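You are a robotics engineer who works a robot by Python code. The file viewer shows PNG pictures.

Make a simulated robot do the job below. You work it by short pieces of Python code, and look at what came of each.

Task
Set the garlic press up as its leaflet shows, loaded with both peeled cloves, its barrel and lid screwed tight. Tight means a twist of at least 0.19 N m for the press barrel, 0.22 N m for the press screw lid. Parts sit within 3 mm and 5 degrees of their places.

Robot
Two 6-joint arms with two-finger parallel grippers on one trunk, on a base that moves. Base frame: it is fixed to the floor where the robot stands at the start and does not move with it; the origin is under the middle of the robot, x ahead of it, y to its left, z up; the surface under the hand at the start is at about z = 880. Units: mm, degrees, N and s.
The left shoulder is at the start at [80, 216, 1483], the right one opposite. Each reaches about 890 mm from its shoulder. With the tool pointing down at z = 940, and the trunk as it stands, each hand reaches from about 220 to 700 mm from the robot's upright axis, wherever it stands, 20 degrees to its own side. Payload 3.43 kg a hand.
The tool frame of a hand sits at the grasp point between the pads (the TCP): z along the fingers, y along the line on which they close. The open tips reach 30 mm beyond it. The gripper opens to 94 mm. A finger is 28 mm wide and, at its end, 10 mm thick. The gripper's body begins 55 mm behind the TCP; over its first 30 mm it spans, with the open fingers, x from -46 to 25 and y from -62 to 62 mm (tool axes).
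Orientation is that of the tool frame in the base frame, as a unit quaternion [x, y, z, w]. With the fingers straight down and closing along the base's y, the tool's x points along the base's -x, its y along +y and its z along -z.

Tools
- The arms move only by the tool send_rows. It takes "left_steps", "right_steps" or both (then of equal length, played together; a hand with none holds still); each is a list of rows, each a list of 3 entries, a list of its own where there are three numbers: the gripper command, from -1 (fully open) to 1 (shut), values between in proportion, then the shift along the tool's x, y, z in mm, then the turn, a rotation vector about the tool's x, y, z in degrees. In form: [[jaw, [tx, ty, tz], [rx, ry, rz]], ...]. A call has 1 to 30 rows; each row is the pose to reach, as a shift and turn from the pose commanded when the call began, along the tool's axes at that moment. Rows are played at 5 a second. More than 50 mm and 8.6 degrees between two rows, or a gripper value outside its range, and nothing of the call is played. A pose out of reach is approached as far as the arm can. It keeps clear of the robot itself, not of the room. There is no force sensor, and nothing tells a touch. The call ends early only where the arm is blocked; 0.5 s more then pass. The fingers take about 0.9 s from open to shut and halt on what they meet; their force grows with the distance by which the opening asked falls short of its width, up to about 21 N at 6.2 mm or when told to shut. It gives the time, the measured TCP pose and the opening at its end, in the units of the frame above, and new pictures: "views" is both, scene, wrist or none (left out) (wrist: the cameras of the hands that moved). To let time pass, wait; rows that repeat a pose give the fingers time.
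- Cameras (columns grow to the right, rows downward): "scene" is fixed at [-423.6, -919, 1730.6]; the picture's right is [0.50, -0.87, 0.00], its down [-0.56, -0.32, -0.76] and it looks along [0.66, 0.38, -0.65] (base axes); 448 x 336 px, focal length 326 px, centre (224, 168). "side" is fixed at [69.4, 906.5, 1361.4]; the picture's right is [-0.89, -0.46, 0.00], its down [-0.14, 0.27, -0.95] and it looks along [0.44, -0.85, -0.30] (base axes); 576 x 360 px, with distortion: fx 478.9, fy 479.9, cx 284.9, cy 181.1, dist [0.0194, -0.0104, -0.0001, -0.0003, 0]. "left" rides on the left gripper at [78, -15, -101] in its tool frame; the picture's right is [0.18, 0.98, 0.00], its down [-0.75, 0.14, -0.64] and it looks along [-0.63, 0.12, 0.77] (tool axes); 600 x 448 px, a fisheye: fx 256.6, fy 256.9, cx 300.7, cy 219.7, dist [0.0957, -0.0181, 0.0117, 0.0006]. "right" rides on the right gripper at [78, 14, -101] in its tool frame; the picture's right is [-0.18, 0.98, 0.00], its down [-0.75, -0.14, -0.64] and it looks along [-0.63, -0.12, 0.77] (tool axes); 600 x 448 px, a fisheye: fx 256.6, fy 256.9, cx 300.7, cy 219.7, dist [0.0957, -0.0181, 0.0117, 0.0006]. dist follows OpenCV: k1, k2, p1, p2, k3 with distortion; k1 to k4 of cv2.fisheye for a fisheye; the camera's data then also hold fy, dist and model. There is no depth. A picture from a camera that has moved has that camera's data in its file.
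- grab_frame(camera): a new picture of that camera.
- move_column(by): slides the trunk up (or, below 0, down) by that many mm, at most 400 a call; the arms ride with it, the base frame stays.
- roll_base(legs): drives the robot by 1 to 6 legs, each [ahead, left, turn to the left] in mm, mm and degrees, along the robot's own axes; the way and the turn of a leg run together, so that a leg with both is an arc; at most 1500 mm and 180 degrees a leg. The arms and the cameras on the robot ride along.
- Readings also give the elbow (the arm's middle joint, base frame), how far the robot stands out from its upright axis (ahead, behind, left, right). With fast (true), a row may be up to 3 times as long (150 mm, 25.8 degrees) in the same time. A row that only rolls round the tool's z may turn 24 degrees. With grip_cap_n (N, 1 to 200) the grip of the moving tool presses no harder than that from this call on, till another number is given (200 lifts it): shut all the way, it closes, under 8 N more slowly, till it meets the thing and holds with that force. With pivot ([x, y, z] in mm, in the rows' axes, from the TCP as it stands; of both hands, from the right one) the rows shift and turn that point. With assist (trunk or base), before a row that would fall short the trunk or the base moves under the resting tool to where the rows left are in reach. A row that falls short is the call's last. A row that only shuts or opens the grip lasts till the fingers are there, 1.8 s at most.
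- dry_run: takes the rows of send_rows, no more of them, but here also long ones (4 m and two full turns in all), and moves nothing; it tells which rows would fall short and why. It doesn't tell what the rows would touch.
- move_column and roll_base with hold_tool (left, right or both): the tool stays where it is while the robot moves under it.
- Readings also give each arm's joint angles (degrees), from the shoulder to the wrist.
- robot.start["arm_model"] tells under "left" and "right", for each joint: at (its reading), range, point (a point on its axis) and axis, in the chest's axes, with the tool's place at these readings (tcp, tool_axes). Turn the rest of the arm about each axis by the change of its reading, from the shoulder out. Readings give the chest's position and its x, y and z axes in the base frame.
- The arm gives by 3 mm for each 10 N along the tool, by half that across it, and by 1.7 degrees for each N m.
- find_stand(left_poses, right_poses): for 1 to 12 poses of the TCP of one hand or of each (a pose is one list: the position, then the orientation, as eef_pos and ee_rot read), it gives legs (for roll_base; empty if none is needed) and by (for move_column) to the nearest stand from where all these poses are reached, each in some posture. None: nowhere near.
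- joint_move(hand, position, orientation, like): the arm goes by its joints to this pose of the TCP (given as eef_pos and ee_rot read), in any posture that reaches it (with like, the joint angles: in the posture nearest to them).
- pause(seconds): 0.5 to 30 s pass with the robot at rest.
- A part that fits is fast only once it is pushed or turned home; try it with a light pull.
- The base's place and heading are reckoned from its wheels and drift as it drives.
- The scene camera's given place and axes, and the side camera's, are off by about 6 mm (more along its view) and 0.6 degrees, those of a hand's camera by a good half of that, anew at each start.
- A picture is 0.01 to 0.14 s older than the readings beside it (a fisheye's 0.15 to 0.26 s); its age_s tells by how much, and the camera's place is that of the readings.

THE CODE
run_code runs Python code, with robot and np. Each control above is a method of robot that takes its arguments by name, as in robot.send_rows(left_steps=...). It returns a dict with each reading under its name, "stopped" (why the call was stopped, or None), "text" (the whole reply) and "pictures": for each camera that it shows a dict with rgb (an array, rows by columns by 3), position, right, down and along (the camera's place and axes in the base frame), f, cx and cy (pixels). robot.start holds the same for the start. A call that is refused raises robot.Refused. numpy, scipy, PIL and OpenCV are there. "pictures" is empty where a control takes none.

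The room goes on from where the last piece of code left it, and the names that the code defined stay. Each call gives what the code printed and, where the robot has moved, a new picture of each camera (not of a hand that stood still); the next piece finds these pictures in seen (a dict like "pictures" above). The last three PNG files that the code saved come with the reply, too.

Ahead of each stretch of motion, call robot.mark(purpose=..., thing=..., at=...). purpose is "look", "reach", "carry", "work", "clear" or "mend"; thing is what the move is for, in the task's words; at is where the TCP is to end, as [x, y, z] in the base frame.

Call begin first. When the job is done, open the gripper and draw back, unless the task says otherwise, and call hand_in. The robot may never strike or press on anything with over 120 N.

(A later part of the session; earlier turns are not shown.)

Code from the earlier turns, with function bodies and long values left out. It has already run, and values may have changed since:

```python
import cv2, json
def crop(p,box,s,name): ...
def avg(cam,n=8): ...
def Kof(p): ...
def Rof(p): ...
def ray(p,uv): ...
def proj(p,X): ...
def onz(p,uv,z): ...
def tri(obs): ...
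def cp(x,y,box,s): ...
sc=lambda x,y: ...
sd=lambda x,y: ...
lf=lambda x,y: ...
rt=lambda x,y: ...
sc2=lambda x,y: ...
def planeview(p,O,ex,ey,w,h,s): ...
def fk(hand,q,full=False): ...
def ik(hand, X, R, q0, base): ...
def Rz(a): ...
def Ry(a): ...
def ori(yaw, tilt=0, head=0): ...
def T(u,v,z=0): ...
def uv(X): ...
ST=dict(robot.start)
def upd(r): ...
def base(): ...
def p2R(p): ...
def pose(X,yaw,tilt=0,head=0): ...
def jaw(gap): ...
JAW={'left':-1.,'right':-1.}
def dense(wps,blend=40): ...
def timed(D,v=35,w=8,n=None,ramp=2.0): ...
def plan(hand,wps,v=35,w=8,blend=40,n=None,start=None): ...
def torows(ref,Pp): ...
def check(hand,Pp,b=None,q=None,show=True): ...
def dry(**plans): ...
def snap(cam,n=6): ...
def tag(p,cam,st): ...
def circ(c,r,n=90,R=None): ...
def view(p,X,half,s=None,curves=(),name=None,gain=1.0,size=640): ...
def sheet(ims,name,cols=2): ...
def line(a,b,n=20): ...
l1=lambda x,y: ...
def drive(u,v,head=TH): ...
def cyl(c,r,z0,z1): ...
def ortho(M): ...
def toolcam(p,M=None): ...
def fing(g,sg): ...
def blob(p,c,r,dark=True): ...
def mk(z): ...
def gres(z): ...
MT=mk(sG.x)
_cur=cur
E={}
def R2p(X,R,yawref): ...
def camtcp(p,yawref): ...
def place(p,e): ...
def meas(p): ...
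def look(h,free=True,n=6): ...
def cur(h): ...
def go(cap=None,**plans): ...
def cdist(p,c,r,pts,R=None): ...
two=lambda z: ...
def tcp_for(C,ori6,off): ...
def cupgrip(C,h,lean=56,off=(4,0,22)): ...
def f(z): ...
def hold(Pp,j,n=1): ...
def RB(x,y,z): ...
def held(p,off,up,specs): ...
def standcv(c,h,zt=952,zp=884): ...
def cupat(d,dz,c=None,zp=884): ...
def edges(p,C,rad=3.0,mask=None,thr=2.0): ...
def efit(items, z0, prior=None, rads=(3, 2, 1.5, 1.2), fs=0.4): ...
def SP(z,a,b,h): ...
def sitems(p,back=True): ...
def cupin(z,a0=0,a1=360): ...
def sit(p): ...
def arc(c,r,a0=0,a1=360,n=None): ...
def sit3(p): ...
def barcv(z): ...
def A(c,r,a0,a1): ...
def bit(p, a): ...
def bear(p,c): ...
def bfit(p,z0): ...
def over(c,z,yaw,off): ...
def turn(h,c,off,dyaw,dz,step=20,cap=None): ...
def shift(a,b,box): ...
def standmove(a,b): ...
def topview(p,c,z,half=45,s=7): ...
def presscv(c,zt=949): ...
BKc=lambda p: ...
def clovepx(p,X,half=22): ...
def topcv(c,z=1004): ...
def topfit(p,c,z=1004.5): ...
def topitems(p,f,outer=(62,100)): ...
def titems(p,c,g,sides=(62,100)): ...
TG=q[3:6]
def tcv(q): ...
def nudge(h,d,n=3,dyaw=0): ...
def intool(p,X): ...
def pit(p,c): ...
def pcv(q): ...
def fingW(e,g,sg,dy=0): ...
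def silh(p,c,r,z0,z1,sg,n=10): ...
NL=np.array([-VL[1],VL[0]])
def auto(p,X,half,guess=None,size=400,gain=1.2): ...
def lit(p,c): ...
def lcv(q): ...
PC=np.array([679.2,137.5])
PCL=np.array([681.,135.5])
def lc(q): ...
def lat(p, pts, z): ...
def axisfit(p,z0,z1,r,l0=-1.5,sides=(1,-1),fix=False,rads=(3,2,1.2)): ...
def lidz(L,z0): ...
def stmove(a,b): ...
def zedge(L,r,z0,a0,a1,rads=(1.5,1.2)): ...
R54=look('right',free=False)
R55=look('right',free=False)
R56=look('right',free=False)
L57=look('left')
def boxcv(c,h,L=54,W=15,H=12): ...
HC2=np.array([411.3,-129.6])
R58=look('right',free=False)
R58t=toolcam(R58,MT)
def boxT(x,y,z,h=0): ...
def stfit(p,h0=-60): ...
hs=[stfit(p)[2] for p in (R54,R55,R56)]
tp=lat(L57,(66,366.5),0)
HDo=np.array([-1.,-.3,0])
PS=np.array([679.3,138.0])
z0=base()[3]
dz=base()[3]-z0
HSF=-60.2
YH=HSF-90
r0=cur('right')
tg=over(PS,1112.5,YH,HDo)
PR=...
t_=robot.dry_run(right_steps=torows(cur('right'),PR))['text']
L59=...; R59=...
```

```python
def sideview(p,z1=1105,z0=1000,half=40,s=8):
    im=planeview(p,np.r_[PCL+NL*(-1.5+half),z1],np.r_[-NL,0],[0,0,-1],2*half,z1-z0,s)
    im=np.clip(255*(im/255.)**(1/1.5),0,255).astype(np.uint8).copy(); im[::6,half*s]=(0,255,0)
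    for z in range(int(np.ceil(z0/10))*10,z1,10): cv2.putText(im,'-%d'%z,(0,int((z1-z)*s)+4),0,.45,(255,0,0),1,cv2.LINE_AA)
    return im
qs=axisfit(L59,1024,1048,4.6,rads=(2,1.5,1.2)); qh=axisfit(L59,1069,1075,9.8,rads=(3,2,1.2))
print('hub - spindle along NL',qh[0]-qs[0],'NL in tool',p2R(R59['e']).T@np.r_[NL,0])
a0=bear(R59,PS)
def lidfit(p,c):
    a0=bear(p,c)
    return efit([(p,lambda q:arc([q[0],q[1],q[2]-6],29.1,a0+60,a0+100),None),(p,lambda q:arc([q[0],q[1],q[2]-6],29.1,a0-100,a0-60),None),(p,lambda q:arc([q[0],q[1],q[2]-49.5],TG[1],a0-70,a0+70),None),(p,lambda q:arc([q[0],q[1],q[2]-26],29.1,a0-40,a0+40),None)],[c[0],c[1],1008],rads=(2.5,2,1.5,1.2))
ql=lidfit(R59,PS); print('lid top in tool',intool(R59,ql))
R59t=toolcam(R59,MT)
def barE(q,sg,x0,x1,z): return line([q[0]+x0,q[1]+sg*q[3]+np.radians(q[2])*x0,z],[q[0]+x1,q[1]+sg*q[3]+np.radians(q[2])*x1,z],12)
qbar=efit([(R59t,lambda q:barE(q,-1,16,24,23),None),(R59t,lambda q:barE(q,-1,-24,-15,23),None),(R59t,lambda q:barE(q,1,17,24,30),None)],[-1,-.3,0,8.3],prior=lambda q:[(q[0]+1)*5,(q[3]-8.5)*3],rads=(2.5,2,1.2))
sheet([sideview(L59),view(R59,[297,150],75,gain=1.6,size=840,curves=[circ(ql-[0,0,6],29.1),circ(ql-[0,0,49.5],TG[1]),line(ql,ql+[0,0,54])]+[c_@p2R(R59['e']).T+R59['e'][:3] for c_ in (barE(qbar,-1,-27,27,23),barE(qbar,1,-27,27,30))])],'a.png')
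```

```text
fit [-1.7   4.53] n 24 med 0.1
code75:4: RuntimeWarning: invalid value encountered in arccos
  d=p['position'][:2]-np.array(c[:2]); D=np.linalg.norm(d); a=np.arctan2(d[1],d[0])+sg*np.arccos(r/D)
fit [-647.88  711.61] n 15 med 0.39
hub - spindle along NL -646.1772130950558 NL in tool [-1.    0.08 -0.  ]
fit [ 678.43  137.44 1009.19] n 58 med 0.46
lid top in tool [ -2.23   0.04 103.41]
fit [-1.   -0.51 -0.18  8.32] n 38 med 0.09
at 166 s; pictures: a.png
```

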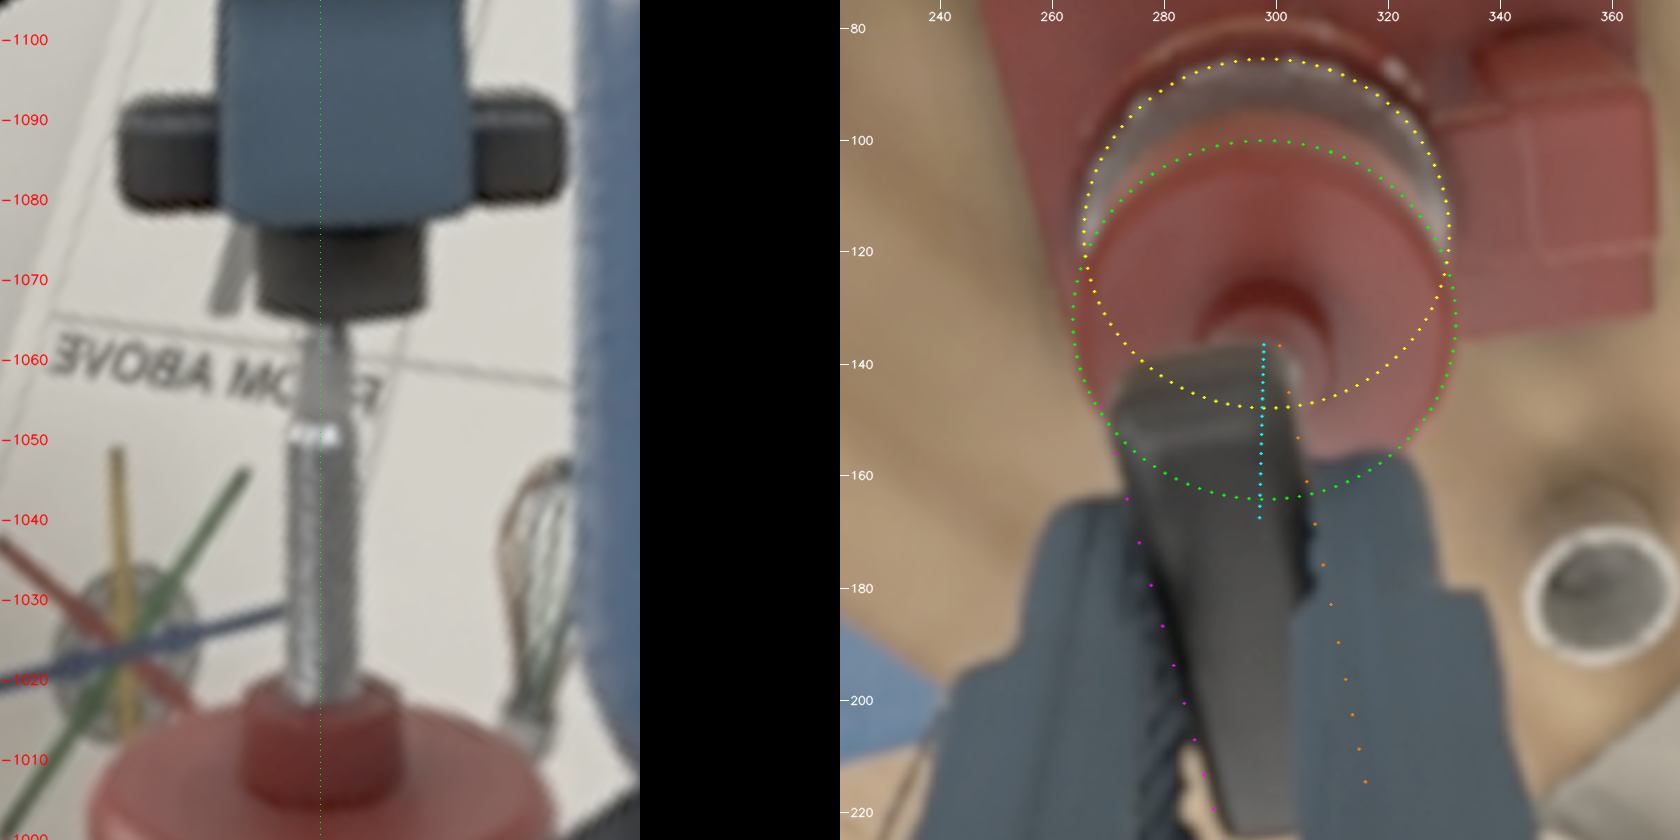

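```python
e=cur('right'); R_=p2R(e); w1=e.copy(); w1[:3]+=R_@[-2.25,.5,1.0]; w2=e.copy(); w2[:3]+=R_@[-2.25,.5,8.5]
go(right=hold(plan('right',[w1,w2],v=3,blend=1),1,1))
R60=look('right',free=False);L60=look('left')
sheet([sideview(L60),view(R60,[297,150],75,gain=1.6,size=840)],'a.png')
```

```text
right at [ 679.    136.7  1104.2  -150.09   -0.13   -0.39] err [ 0.48 -0.41  0.11  0.09 -0.09 -0.32] gap 17.0 t 167.3 chest z 1503.3 q [-23.2, 35.6, 0.0, 75.5, -0.2, -110.7, 149.7]
right read-cmd [ 0.48 -0.41  0.11  0.09 -0.09 -0.32] cam-cmd [ 0.74 -0.37 -0.41 -0.02 -0.13 -0.16]
left read-cmd [-0.32 -0.39 -0.25  0.02  0.01  0.04] cam-cmd [ 0.08  0.25  0.14 -0.04 -0.05  0.05]
at 167 s; pictures: scene, right, side, a.png
```

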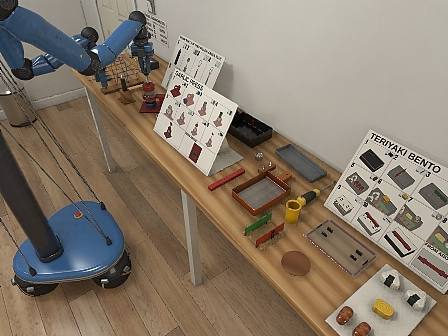

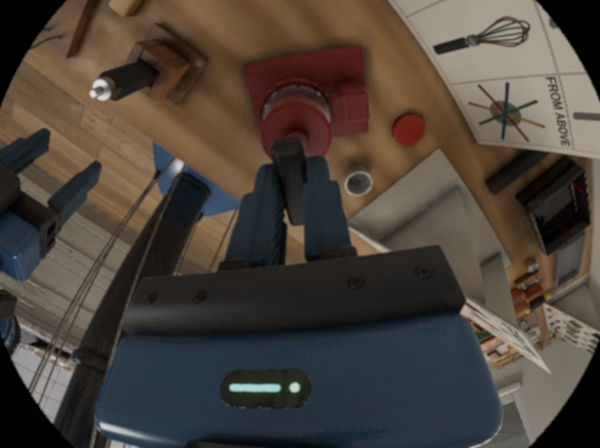

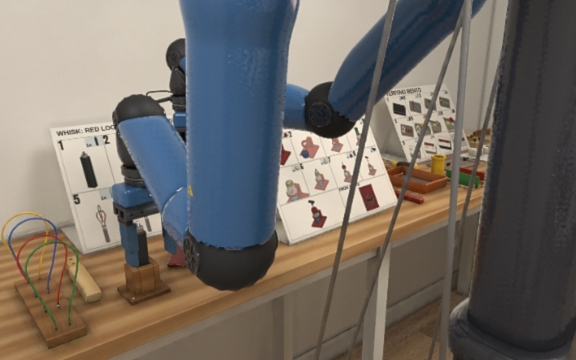

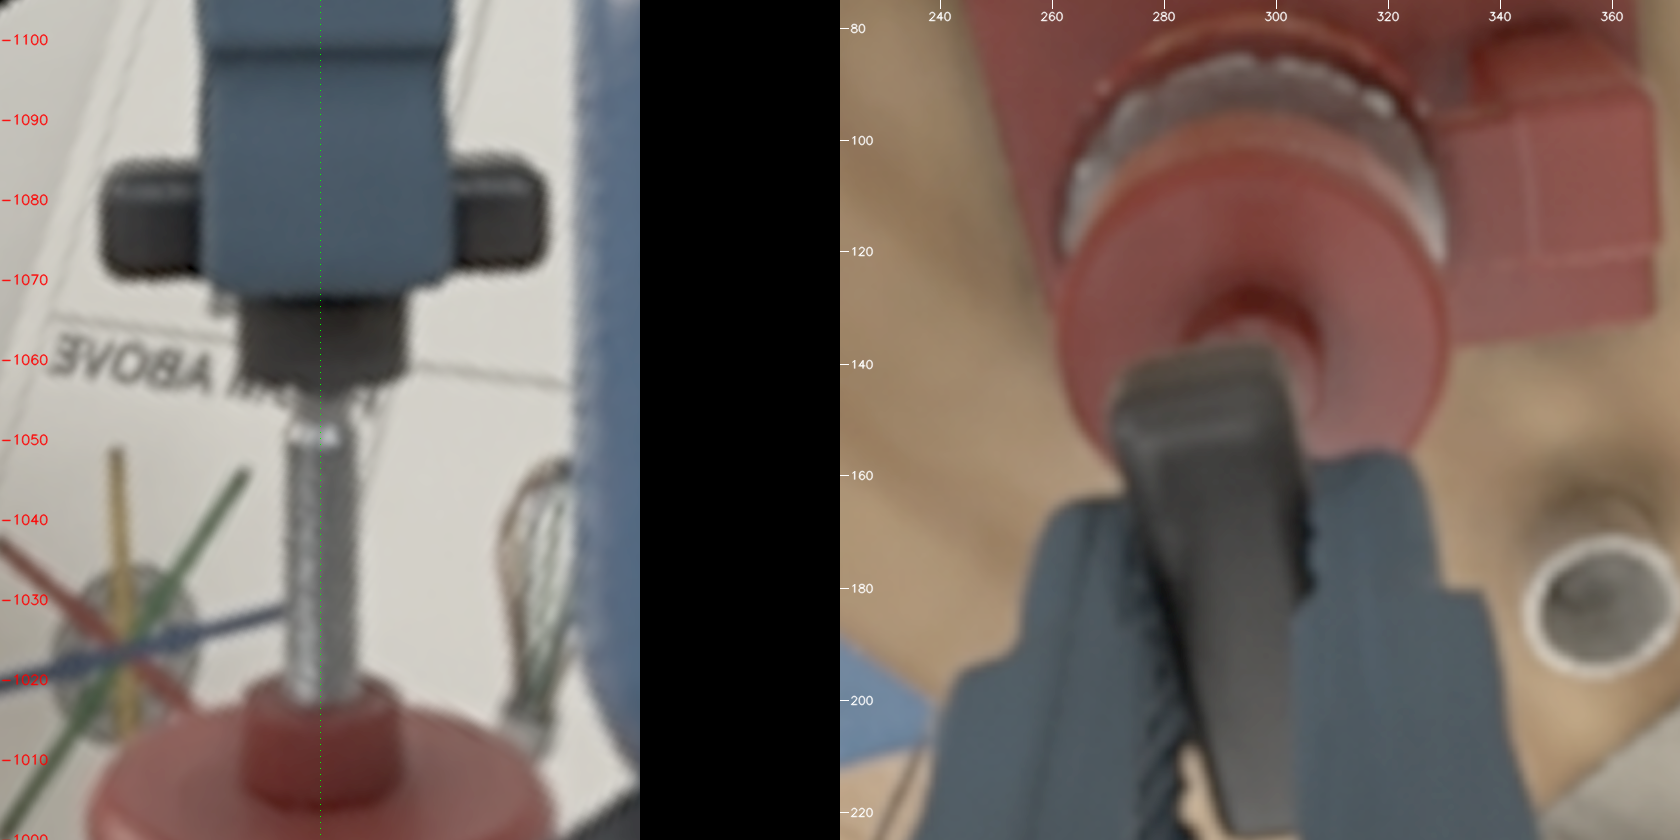

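```python
robot.mark(purpose='work',thing='press handle',at=[*cur('right')[:2],1096])
e=cur('right'); t=e.copy(); t[2]-=13
go(right=hold(plan('right',[t],v=4),1,1))
R61=look('right',free=False);L61=look('left')
print('handle in hand',shift(R60,R61,(268,134,304,175)))
sheet([sideview(L61),view(R61,[297,150],75,gain=1.6,size=840)],'a.png')
```

```text
right at [ 678.8   136.7  1098.5  -150.09   -0.35   -0.45] err [ 0.28 -0.41  7.41  0.09 -0.31 -0.38] gap 17.0 t 168.8 chest z 1503.0 q [-23.2, 35.5, 0.0, 74.4, -0.3, -109.5, 149.6]
right read-cmd [ 0.28 -0.41  7.41  0.09 -0.31 -0.38] cam-cmd [-0.48  0.76  6.5   0.05 -0.12 -0.3 ]
left read-cmd [-1.29  0.13  0.36  0.02  0.02  0.03] cam-cmd [-1.06 -0.14  0.34  0.01 -0.14 -0.09]
handle in hand [-0.79  0.65]
at 169 s; pictures: scene, right, side, a.png
```

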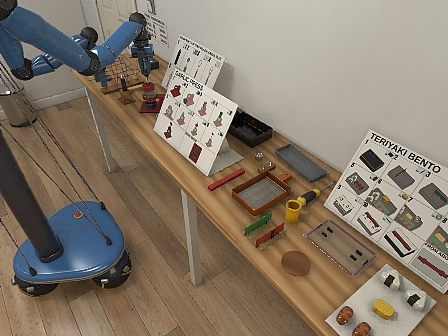

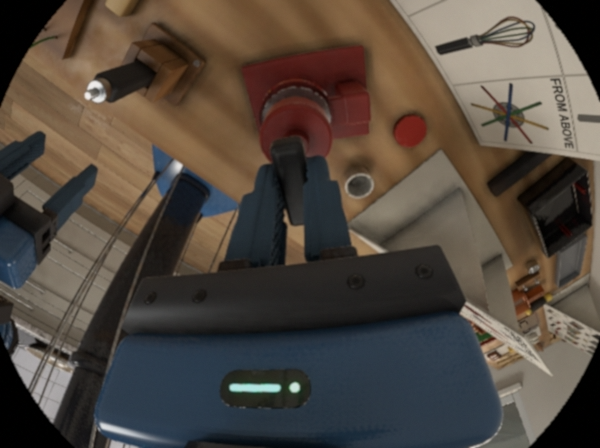

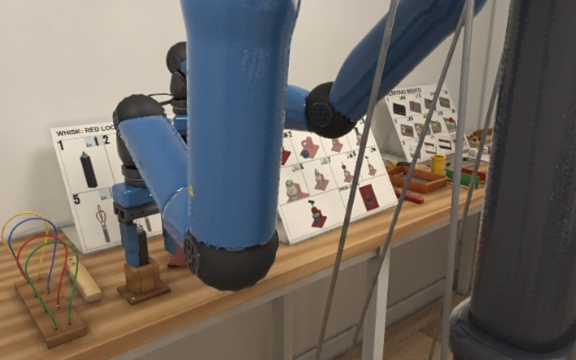

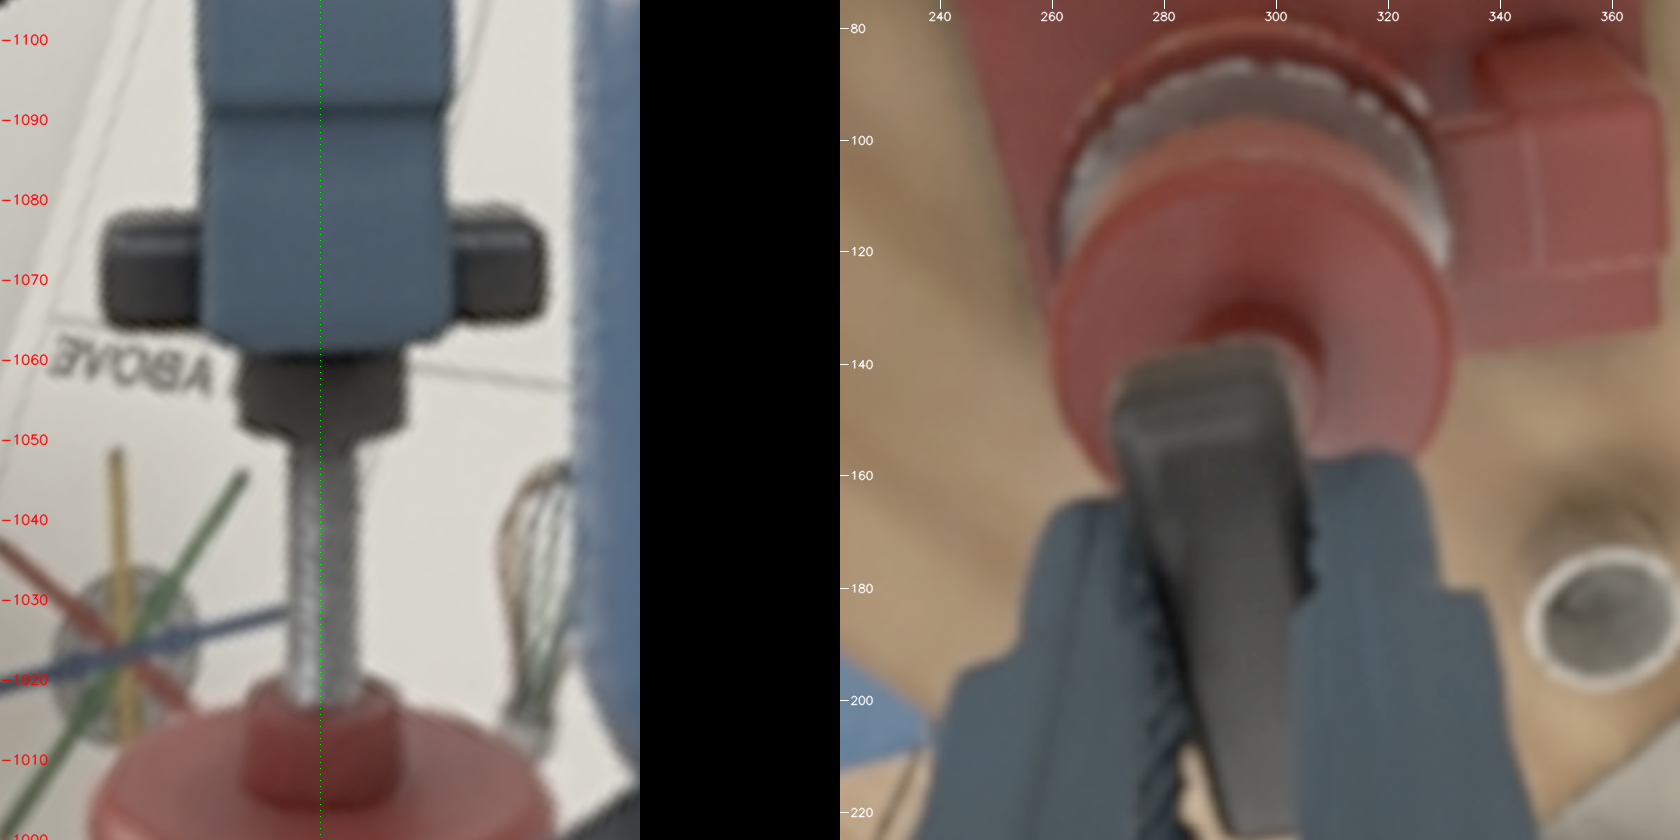

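```python
e=cur('right'); t=e.copy(); t[2]=1098.0+1.6
go(right=hold(plan('right',[t],n=3),1,2))
R62=look('right',free=False);L62=look('left')
def hubz(L):
    im=planeview(L,np.r_[PCL+NL*(-1.5+40),1105],np.r_[-NL,0],[0,0,-1],80,105,8).astype(float).mean(2)
    def edge(x0,x1,za,zb):
        pr=im[int((1105-za)*8):int((1105-zb)*8),x0:x1].mean(1); g=np.abs(np.gradient(pr)); g=np.clip(g-g.max()*.4,0,None); return za-(g*np.arange(len(g))).sum()/g.sum()/8
    return edge(255,280,1056,1044),edge(470,520,1070,1058),edge(470,520,1086,1076.8),edge(420,460,1019,1010)
for L in (L61,L62): print(np.round(hubz(L),2))
sheet([sideview(L61),sideview(L62)],'a.png')
```

```text
right at [ 678.8   136.8  1098.9  -150.09   -0.19   -0.17] err [ 0.28 -0.31 -0.7   0.09 -0.15 -0.1 ] gap 17.0 t 170.4 chest z 1503.6 q [-23.3, 35.3, 0.0, 75.0, -0.2, -110.0, 149.7]
right read-cmd [ 0.28 -0.31 -0.7   0.09 -0.15 -0.1 ] cam-cmd [ 0.31  0.47 -0.66  0.03 -0.12 -0.18]
left read-cmd [-0.59 -0.27 -1.03  0.02  0.03  0.04] cam-cmd [ 0.58  0.28 -1.15 -0.04 -0.08  0.06]
[1050.17 1064.26 1079.37 1016.1 ]
[1050.11 1064.4  1079.41 1015.73]
at 170 s; pictures: scene, side, a.png
```

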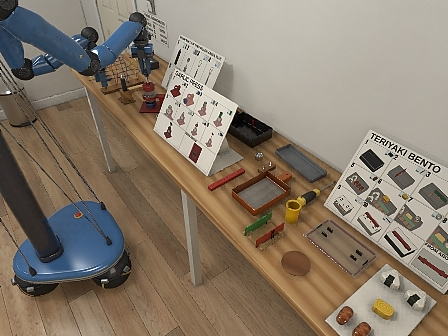

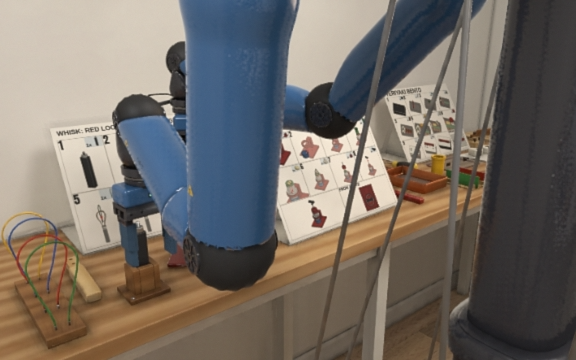

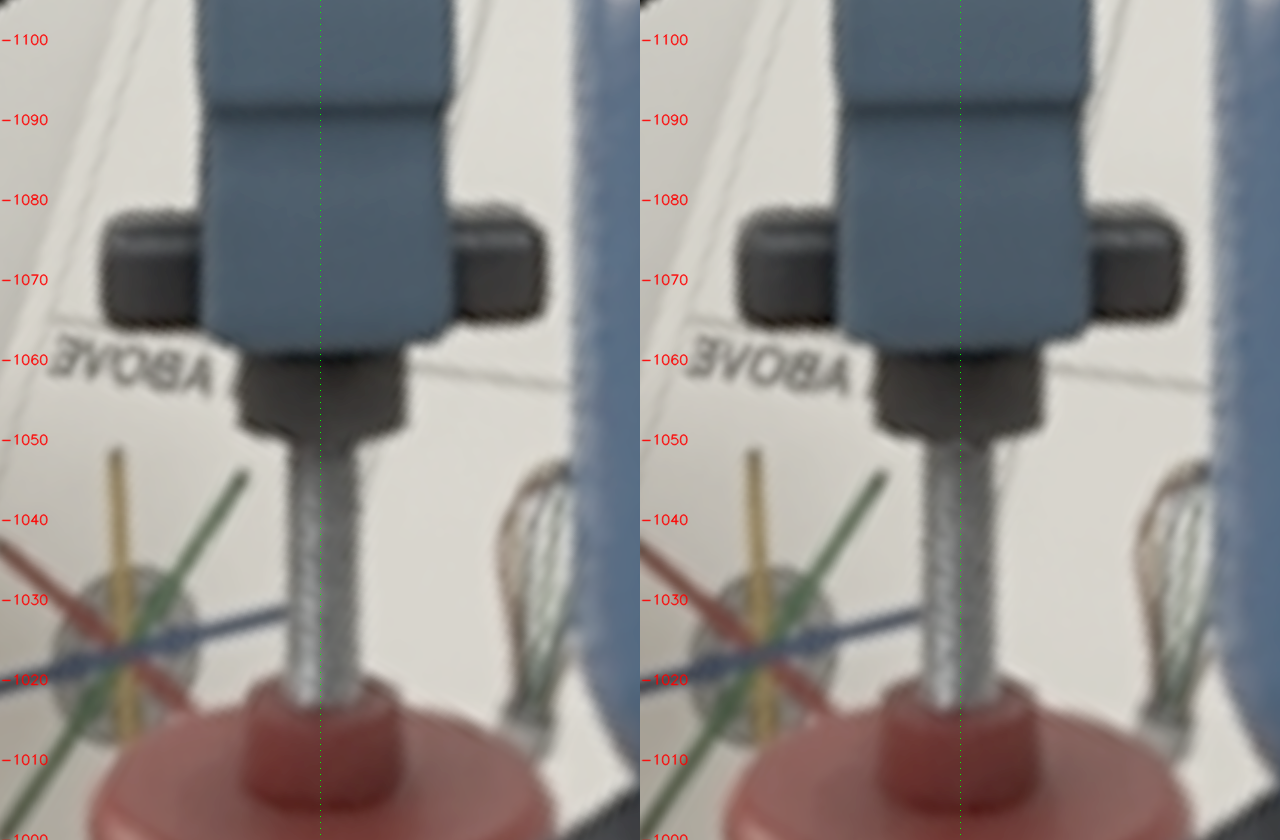

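```python
import inspect
print(E, cur('right'))
print(T(505,340,1090), T(420,250,1025), uv(np.array(E['right'][:3])))
```

```text
{'left': array([ 592.99,  364.87, 1026.85,  -20.3 ,    0.  ,    0.2 ]), 'right': array([ 678.52,  137.11, 1099.6 , -150.19,   -0.05,   -0.07])} [ 678.52  137.11 1099.6  -150.19   -0.05   -0.07]
[ 598.5   111.48 1090.  ] [ 484.74   62.64 1025.  ] [ 568.26  395.3  1099.6 ]
at 170 s; pictures: none, as the robot has not moved
```

```python
e=cur('right'); e[2]=1098.3
P0=np.array([np.r_[e,jaw(52)]]*3)
JAW_save=JAW['right']; JAW['right']=jaw(52)
w1=np.r_[e[0]-3,e[1]-1.5,1116,-150,0,0]
w2=pose([625,115,1114],-148,4,-5)
w3=pose([570,95,1085],-145,4,-5)
w4=pose(T(420,250,1035),-140)
P1=plan('right',[w1,w2,w3,np.r_[w4,jaw(70)]],start=e,v=30,blend=15)
JAW['right']=JAW_save
PR=np.vstack([P0,P1,P1[-1:]])
print(np.round(PR,1)); check('right',PR)
print(robot.dry_run(right_steps=torows(cur('right'),PR))['text'][:600])
```

```text
[[ 678.5  137.1 1098.3 -150.2   -0.    -0.1   -0.1]
 [ 678.5  137.1 1098.3 -150.2   -0.    -0.1   -0.1]
 [ 678.5  137.1 1098.3 -150.2   -0.    -0.1   -0.1]
 [ 677.3  136.5 1105.6 -150.1   -0.    -0.    -0.1]
 [ 661.4  129.9 1115.4 -149.4   -0.1   -1.1   -0.1]
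 [ 633.9  118.6 1114.2 -148.3   -0.3   -3.3   -0.1]
 [ 607.7  108.7 1104.9 -147.1   -0.3   -4.    -0.1]
 [ 582.6   99.6 1091.7 -145.7   -0.3   -4.    -0.1]
 [ 557.9   90.4 1077.9 -144.3   -0.3   -3.4   -0.2]
 [ 533.5   81.2 1063.6 -142.9   -0.2   -2.3   -0.3]
 [ 509.1   71.9 1049.3 -141.4   -0.1   -1.1   -0.4]
 [ 490.8   65.  1038.6 -140.4   -0.    -0.3   -0.5]
 [ 484.7   62.6 1035.  -140.     0.     0.    -0.5]
 [ 484.7   62.6 1035.  -140.     0.     0.    -0.5]]
right 14 rows; ik err 0.0 least margin (np.float64(-0.9), 6, array([ -19.79,   22.58,    0.  ,   97.26,   -0.09, -115.85,  143.21])) end [ -11.24    3.77    0.    110.22   -0.   -114.01  127.64]
every row is in reach
at 170 s; pictures: scene, side
```

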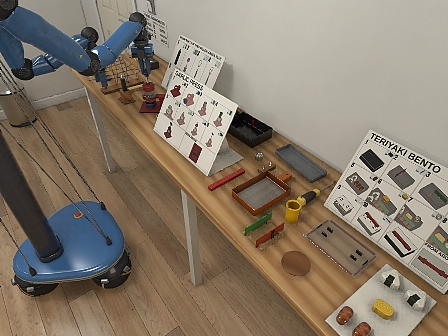

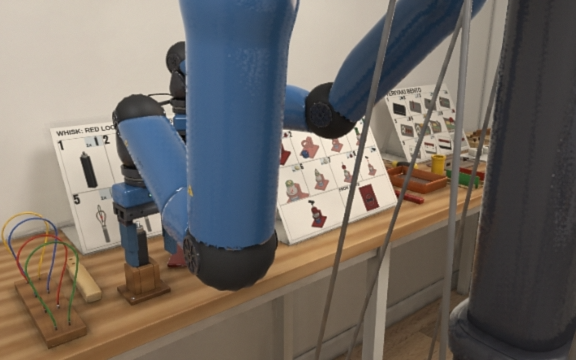

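```python
JAW_save=JAW['right']; JAW['right']=jaw(52)
w1=np.r_[e[0]-2,e[1]-1,1117,-150,0,0]
w2=pose([625,112,1113],-148,5.5,-5)
w3=pose([570,92,1082],-145,5.5,-5)
w4=pose(T(420,250,1035),-140,2,-5)
P1=plan('right',[w1,w2,w3,np.r_[w4,jaw(70)]],start=e,v=30,blend=12)
JAW['right']=JAW_save
PR=np.vstack([P0,P1])
print(np.round(PR,1)); check('right',PR)
robot.mark(purpose='clear',thing='press handle',at=[float(x) for x in w4[:3]])
r=go(right=PR)
```

```text
[[ 678.5  137.1 1098.3 -150.2   -0.    -0.1   -0.1]
 [ 678.5  137.1 1098.3 -150.2   -0.    -0.1   -0.1]
 [ 678.5  137.1 1098.3 -150.2   -0.    -0.1   -0.1]
 [ 677.7  136.7 1105.7 -150.1   -0.    -0.    -0.1]
 [ 663.2  129.9 1116.  -149.5   -0.1   -1.4   -0.1]
 [ 636.1  117.2 1113.9 -148.4   -0.4   -4.3   -0.1]
 [ 610.   106.6 1104.6 -147.2   -0.5   -5.5   -0.1]
 [ 585.1   97.5 1090.5 -145.8   -0.5   -5.5   -0.1]
 [ 560.1   88.6 1076.6 -144.4   -0.4   -5.1   -0.2]
 [ 535.    79.9 1062.7 -142.9   -0.4   -4.    -0.3]
 [ 509.9   71.3 1048.9 -141.5   -0.3   -3.    -0.4]
 [ 491.    64.8 1038.5 -140.4   -0.2   -2.2   -0.5]
 [ 484.7   62.6 1035.  -140.    -0.2   -2.    -0.5]]
right 13 rows; ik err 0.0 least margin (np.float64(0.5), 5, array([ -21.  ,   27.04,    0.  ,   91.71,   -0.2 , -114.46,  145.74])) end [ -11.1     2.69    0.    111.48    0.28 -112.21  127.61]
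right at [ 485.     62.4  1036.1  -140.01   -0.49   -2.01] err [ 0.26 -0.24  1.1  -0.01 -0.31 -0.01] gap 72.7 t 173.9 chest z 1503.8 q [-11.3, 2.9, 0.0, 111.6, -0.1, -112.5, 127.7]
at 174 s; pictures: scene, right, side
```

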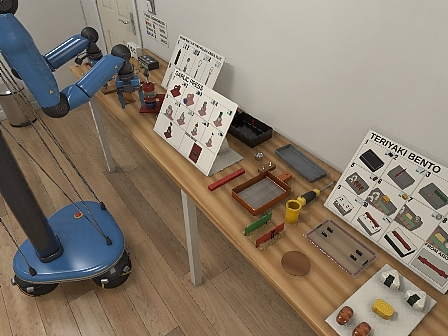

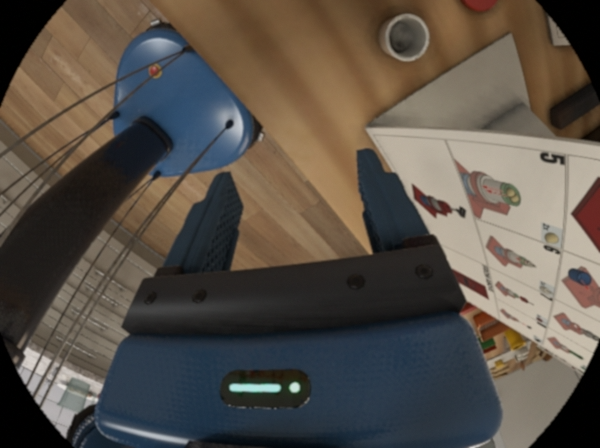

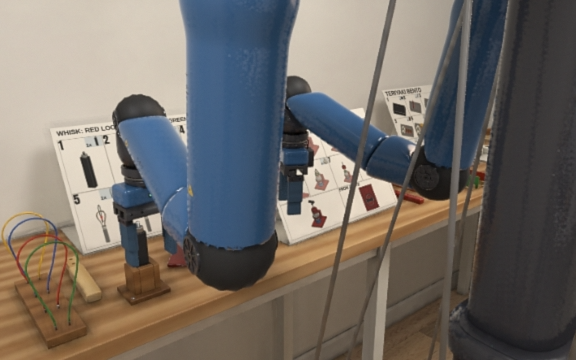

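```python
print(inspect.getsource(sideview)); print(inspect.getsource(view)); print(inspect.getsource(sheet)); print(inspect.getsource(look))
L=look('left')
from PIL import Image
Image.fromarray(L['rgb']).resize((1200,896),Image.LANCZOS).save('final_left.png')
S=snap('scene')
Image.fromarray(S['rgb']).crop((100,40,240,180)).resize((840,840),Image.LANCZOS).save('final_scene.png')
o=sideview(L); print(type(o))
```

```text
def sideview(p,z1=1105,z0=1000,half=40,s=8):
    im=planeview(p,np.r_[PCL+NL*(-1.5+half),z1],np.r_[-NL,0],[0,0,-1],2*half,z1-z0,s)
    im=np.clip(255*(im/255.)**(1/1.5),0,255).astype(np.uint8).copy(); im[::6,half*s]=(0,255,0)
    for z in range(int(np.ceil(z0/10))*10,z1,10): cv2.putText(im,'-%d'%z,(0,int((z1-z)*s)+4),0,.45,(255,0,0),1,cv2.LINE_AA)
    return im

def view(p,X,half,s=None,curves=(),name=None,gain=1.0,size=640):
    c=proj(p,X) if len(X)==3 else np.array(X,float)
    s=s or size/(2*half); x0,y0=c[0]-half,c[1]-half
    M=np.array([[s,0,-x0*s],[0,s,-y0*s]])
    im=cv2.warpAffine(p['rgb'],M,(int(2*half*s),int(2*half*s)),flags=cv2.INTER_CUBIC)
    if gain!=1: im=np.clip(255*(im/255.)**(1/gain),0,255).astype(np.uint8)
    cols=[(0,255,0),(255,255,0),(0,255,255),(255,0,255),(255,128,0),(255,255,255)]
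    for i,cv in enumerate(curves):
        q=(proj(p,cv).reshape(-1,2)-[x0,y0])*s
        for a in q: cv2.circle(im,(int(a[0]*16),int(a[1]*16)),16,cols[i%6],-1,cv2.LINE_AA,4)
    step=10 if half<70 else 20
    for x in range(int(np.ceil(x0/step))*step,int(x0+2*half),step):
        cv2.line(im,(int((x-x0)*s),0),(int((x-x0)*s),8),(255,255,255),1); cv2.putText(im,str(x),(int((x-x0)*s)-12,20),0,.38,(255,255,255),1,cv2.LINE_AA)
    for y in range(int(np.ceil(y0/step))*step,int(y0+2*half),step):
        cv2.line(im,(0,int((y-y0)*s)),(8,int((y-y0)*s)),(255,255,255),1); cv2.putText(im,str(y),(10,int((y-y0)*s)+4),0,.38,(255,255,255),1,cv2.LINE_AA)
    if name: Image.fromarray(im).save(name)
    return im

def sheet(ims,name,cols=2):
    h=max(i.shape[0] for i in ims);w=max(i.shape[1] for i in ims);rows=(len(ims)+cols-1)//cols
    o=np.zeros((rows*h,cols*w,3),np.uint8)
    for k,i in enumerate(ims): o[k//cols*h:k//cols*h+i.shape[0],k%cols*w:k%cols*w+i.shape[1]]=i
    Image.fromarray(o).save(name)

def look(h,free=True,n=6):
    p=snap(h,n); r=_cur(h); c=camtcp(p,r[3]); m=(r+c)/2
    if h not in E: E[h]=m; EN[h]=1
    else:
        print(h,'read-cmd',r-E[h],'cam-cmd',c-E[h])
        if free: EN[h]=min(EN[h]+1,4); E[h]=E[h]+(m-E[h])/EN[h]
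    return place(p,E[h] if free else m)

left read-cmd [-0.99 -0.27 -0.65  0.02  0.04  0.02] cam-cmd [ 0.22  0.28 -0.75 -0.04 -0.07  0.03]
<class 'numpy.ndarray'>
at 174 s; pictures: final_left.png, final_scene.png
```

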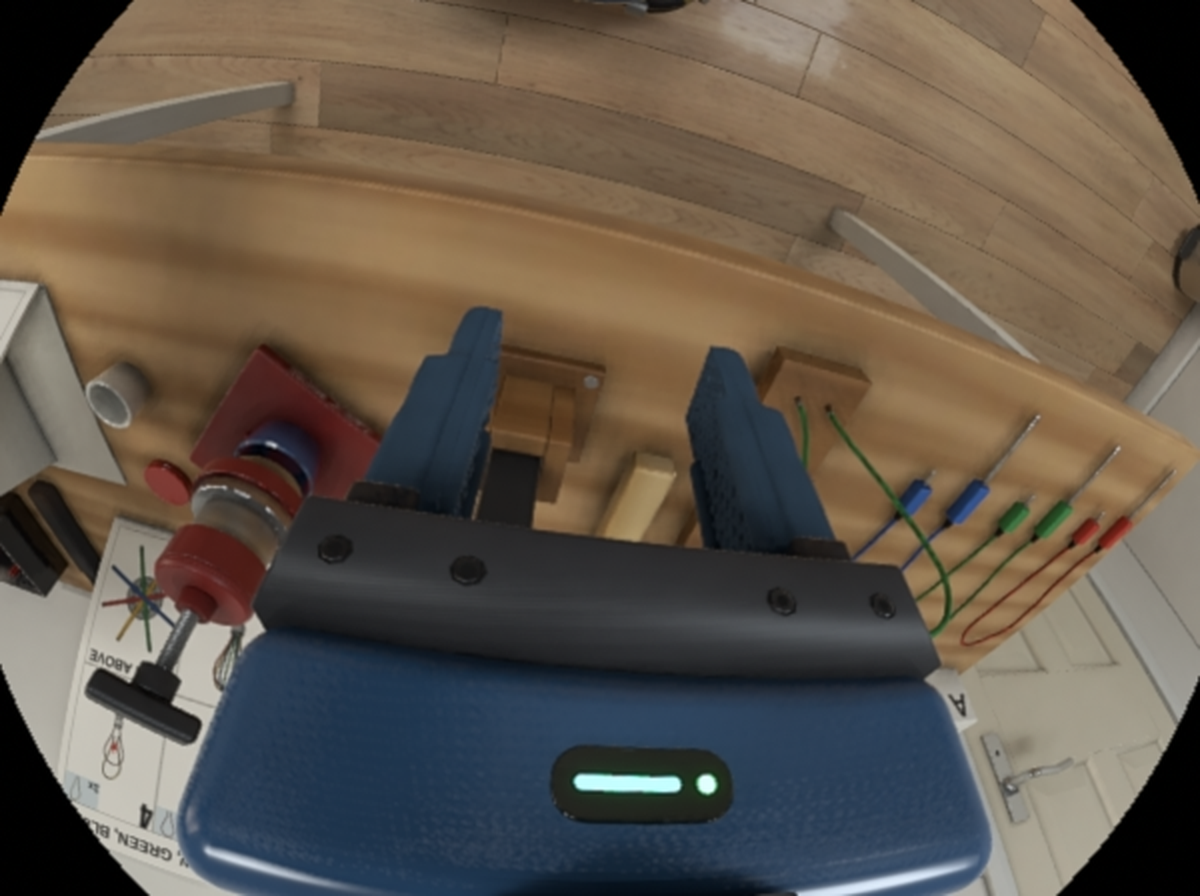

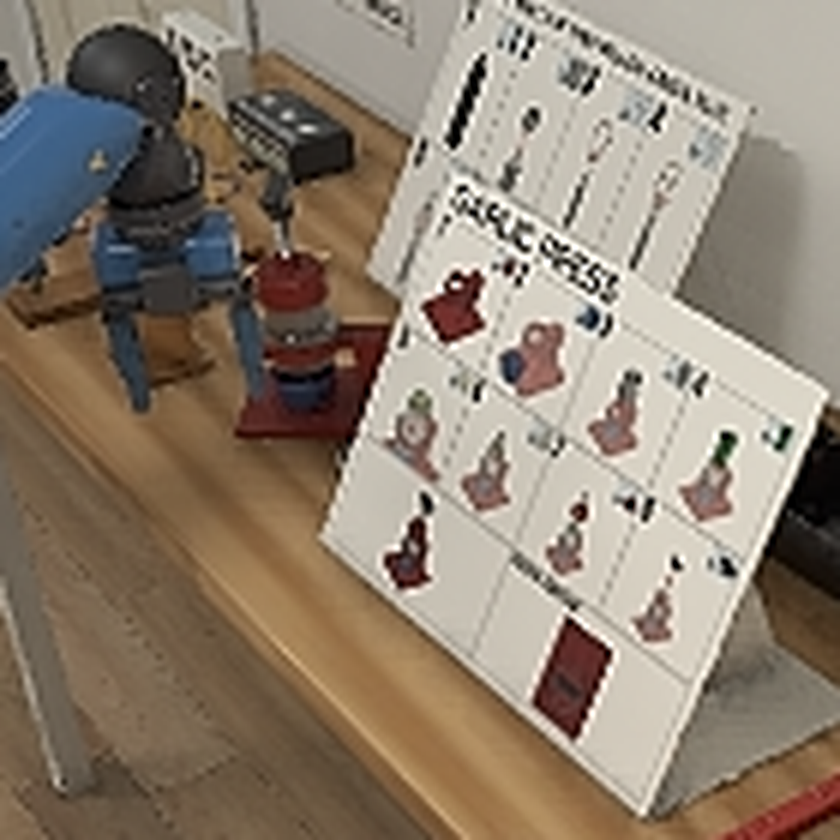

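```python
Image.fromarray(sideview(L,z1=1095,z0=880,half=50,s=4)).save('final_side.png')
print(ST['left_finger_gap'],ST['right_finger_gap'])
```

```text
59.6 72.7
at 174 s; pictures: final_side.png
```

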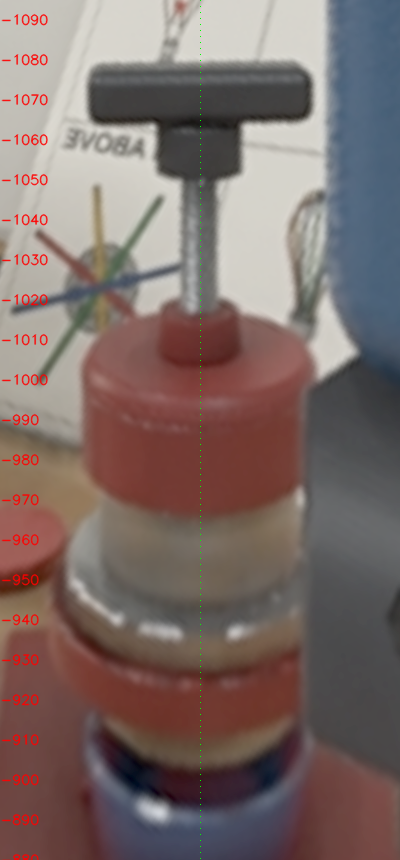

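Request:
hand_in()

```text
Handed in.
```

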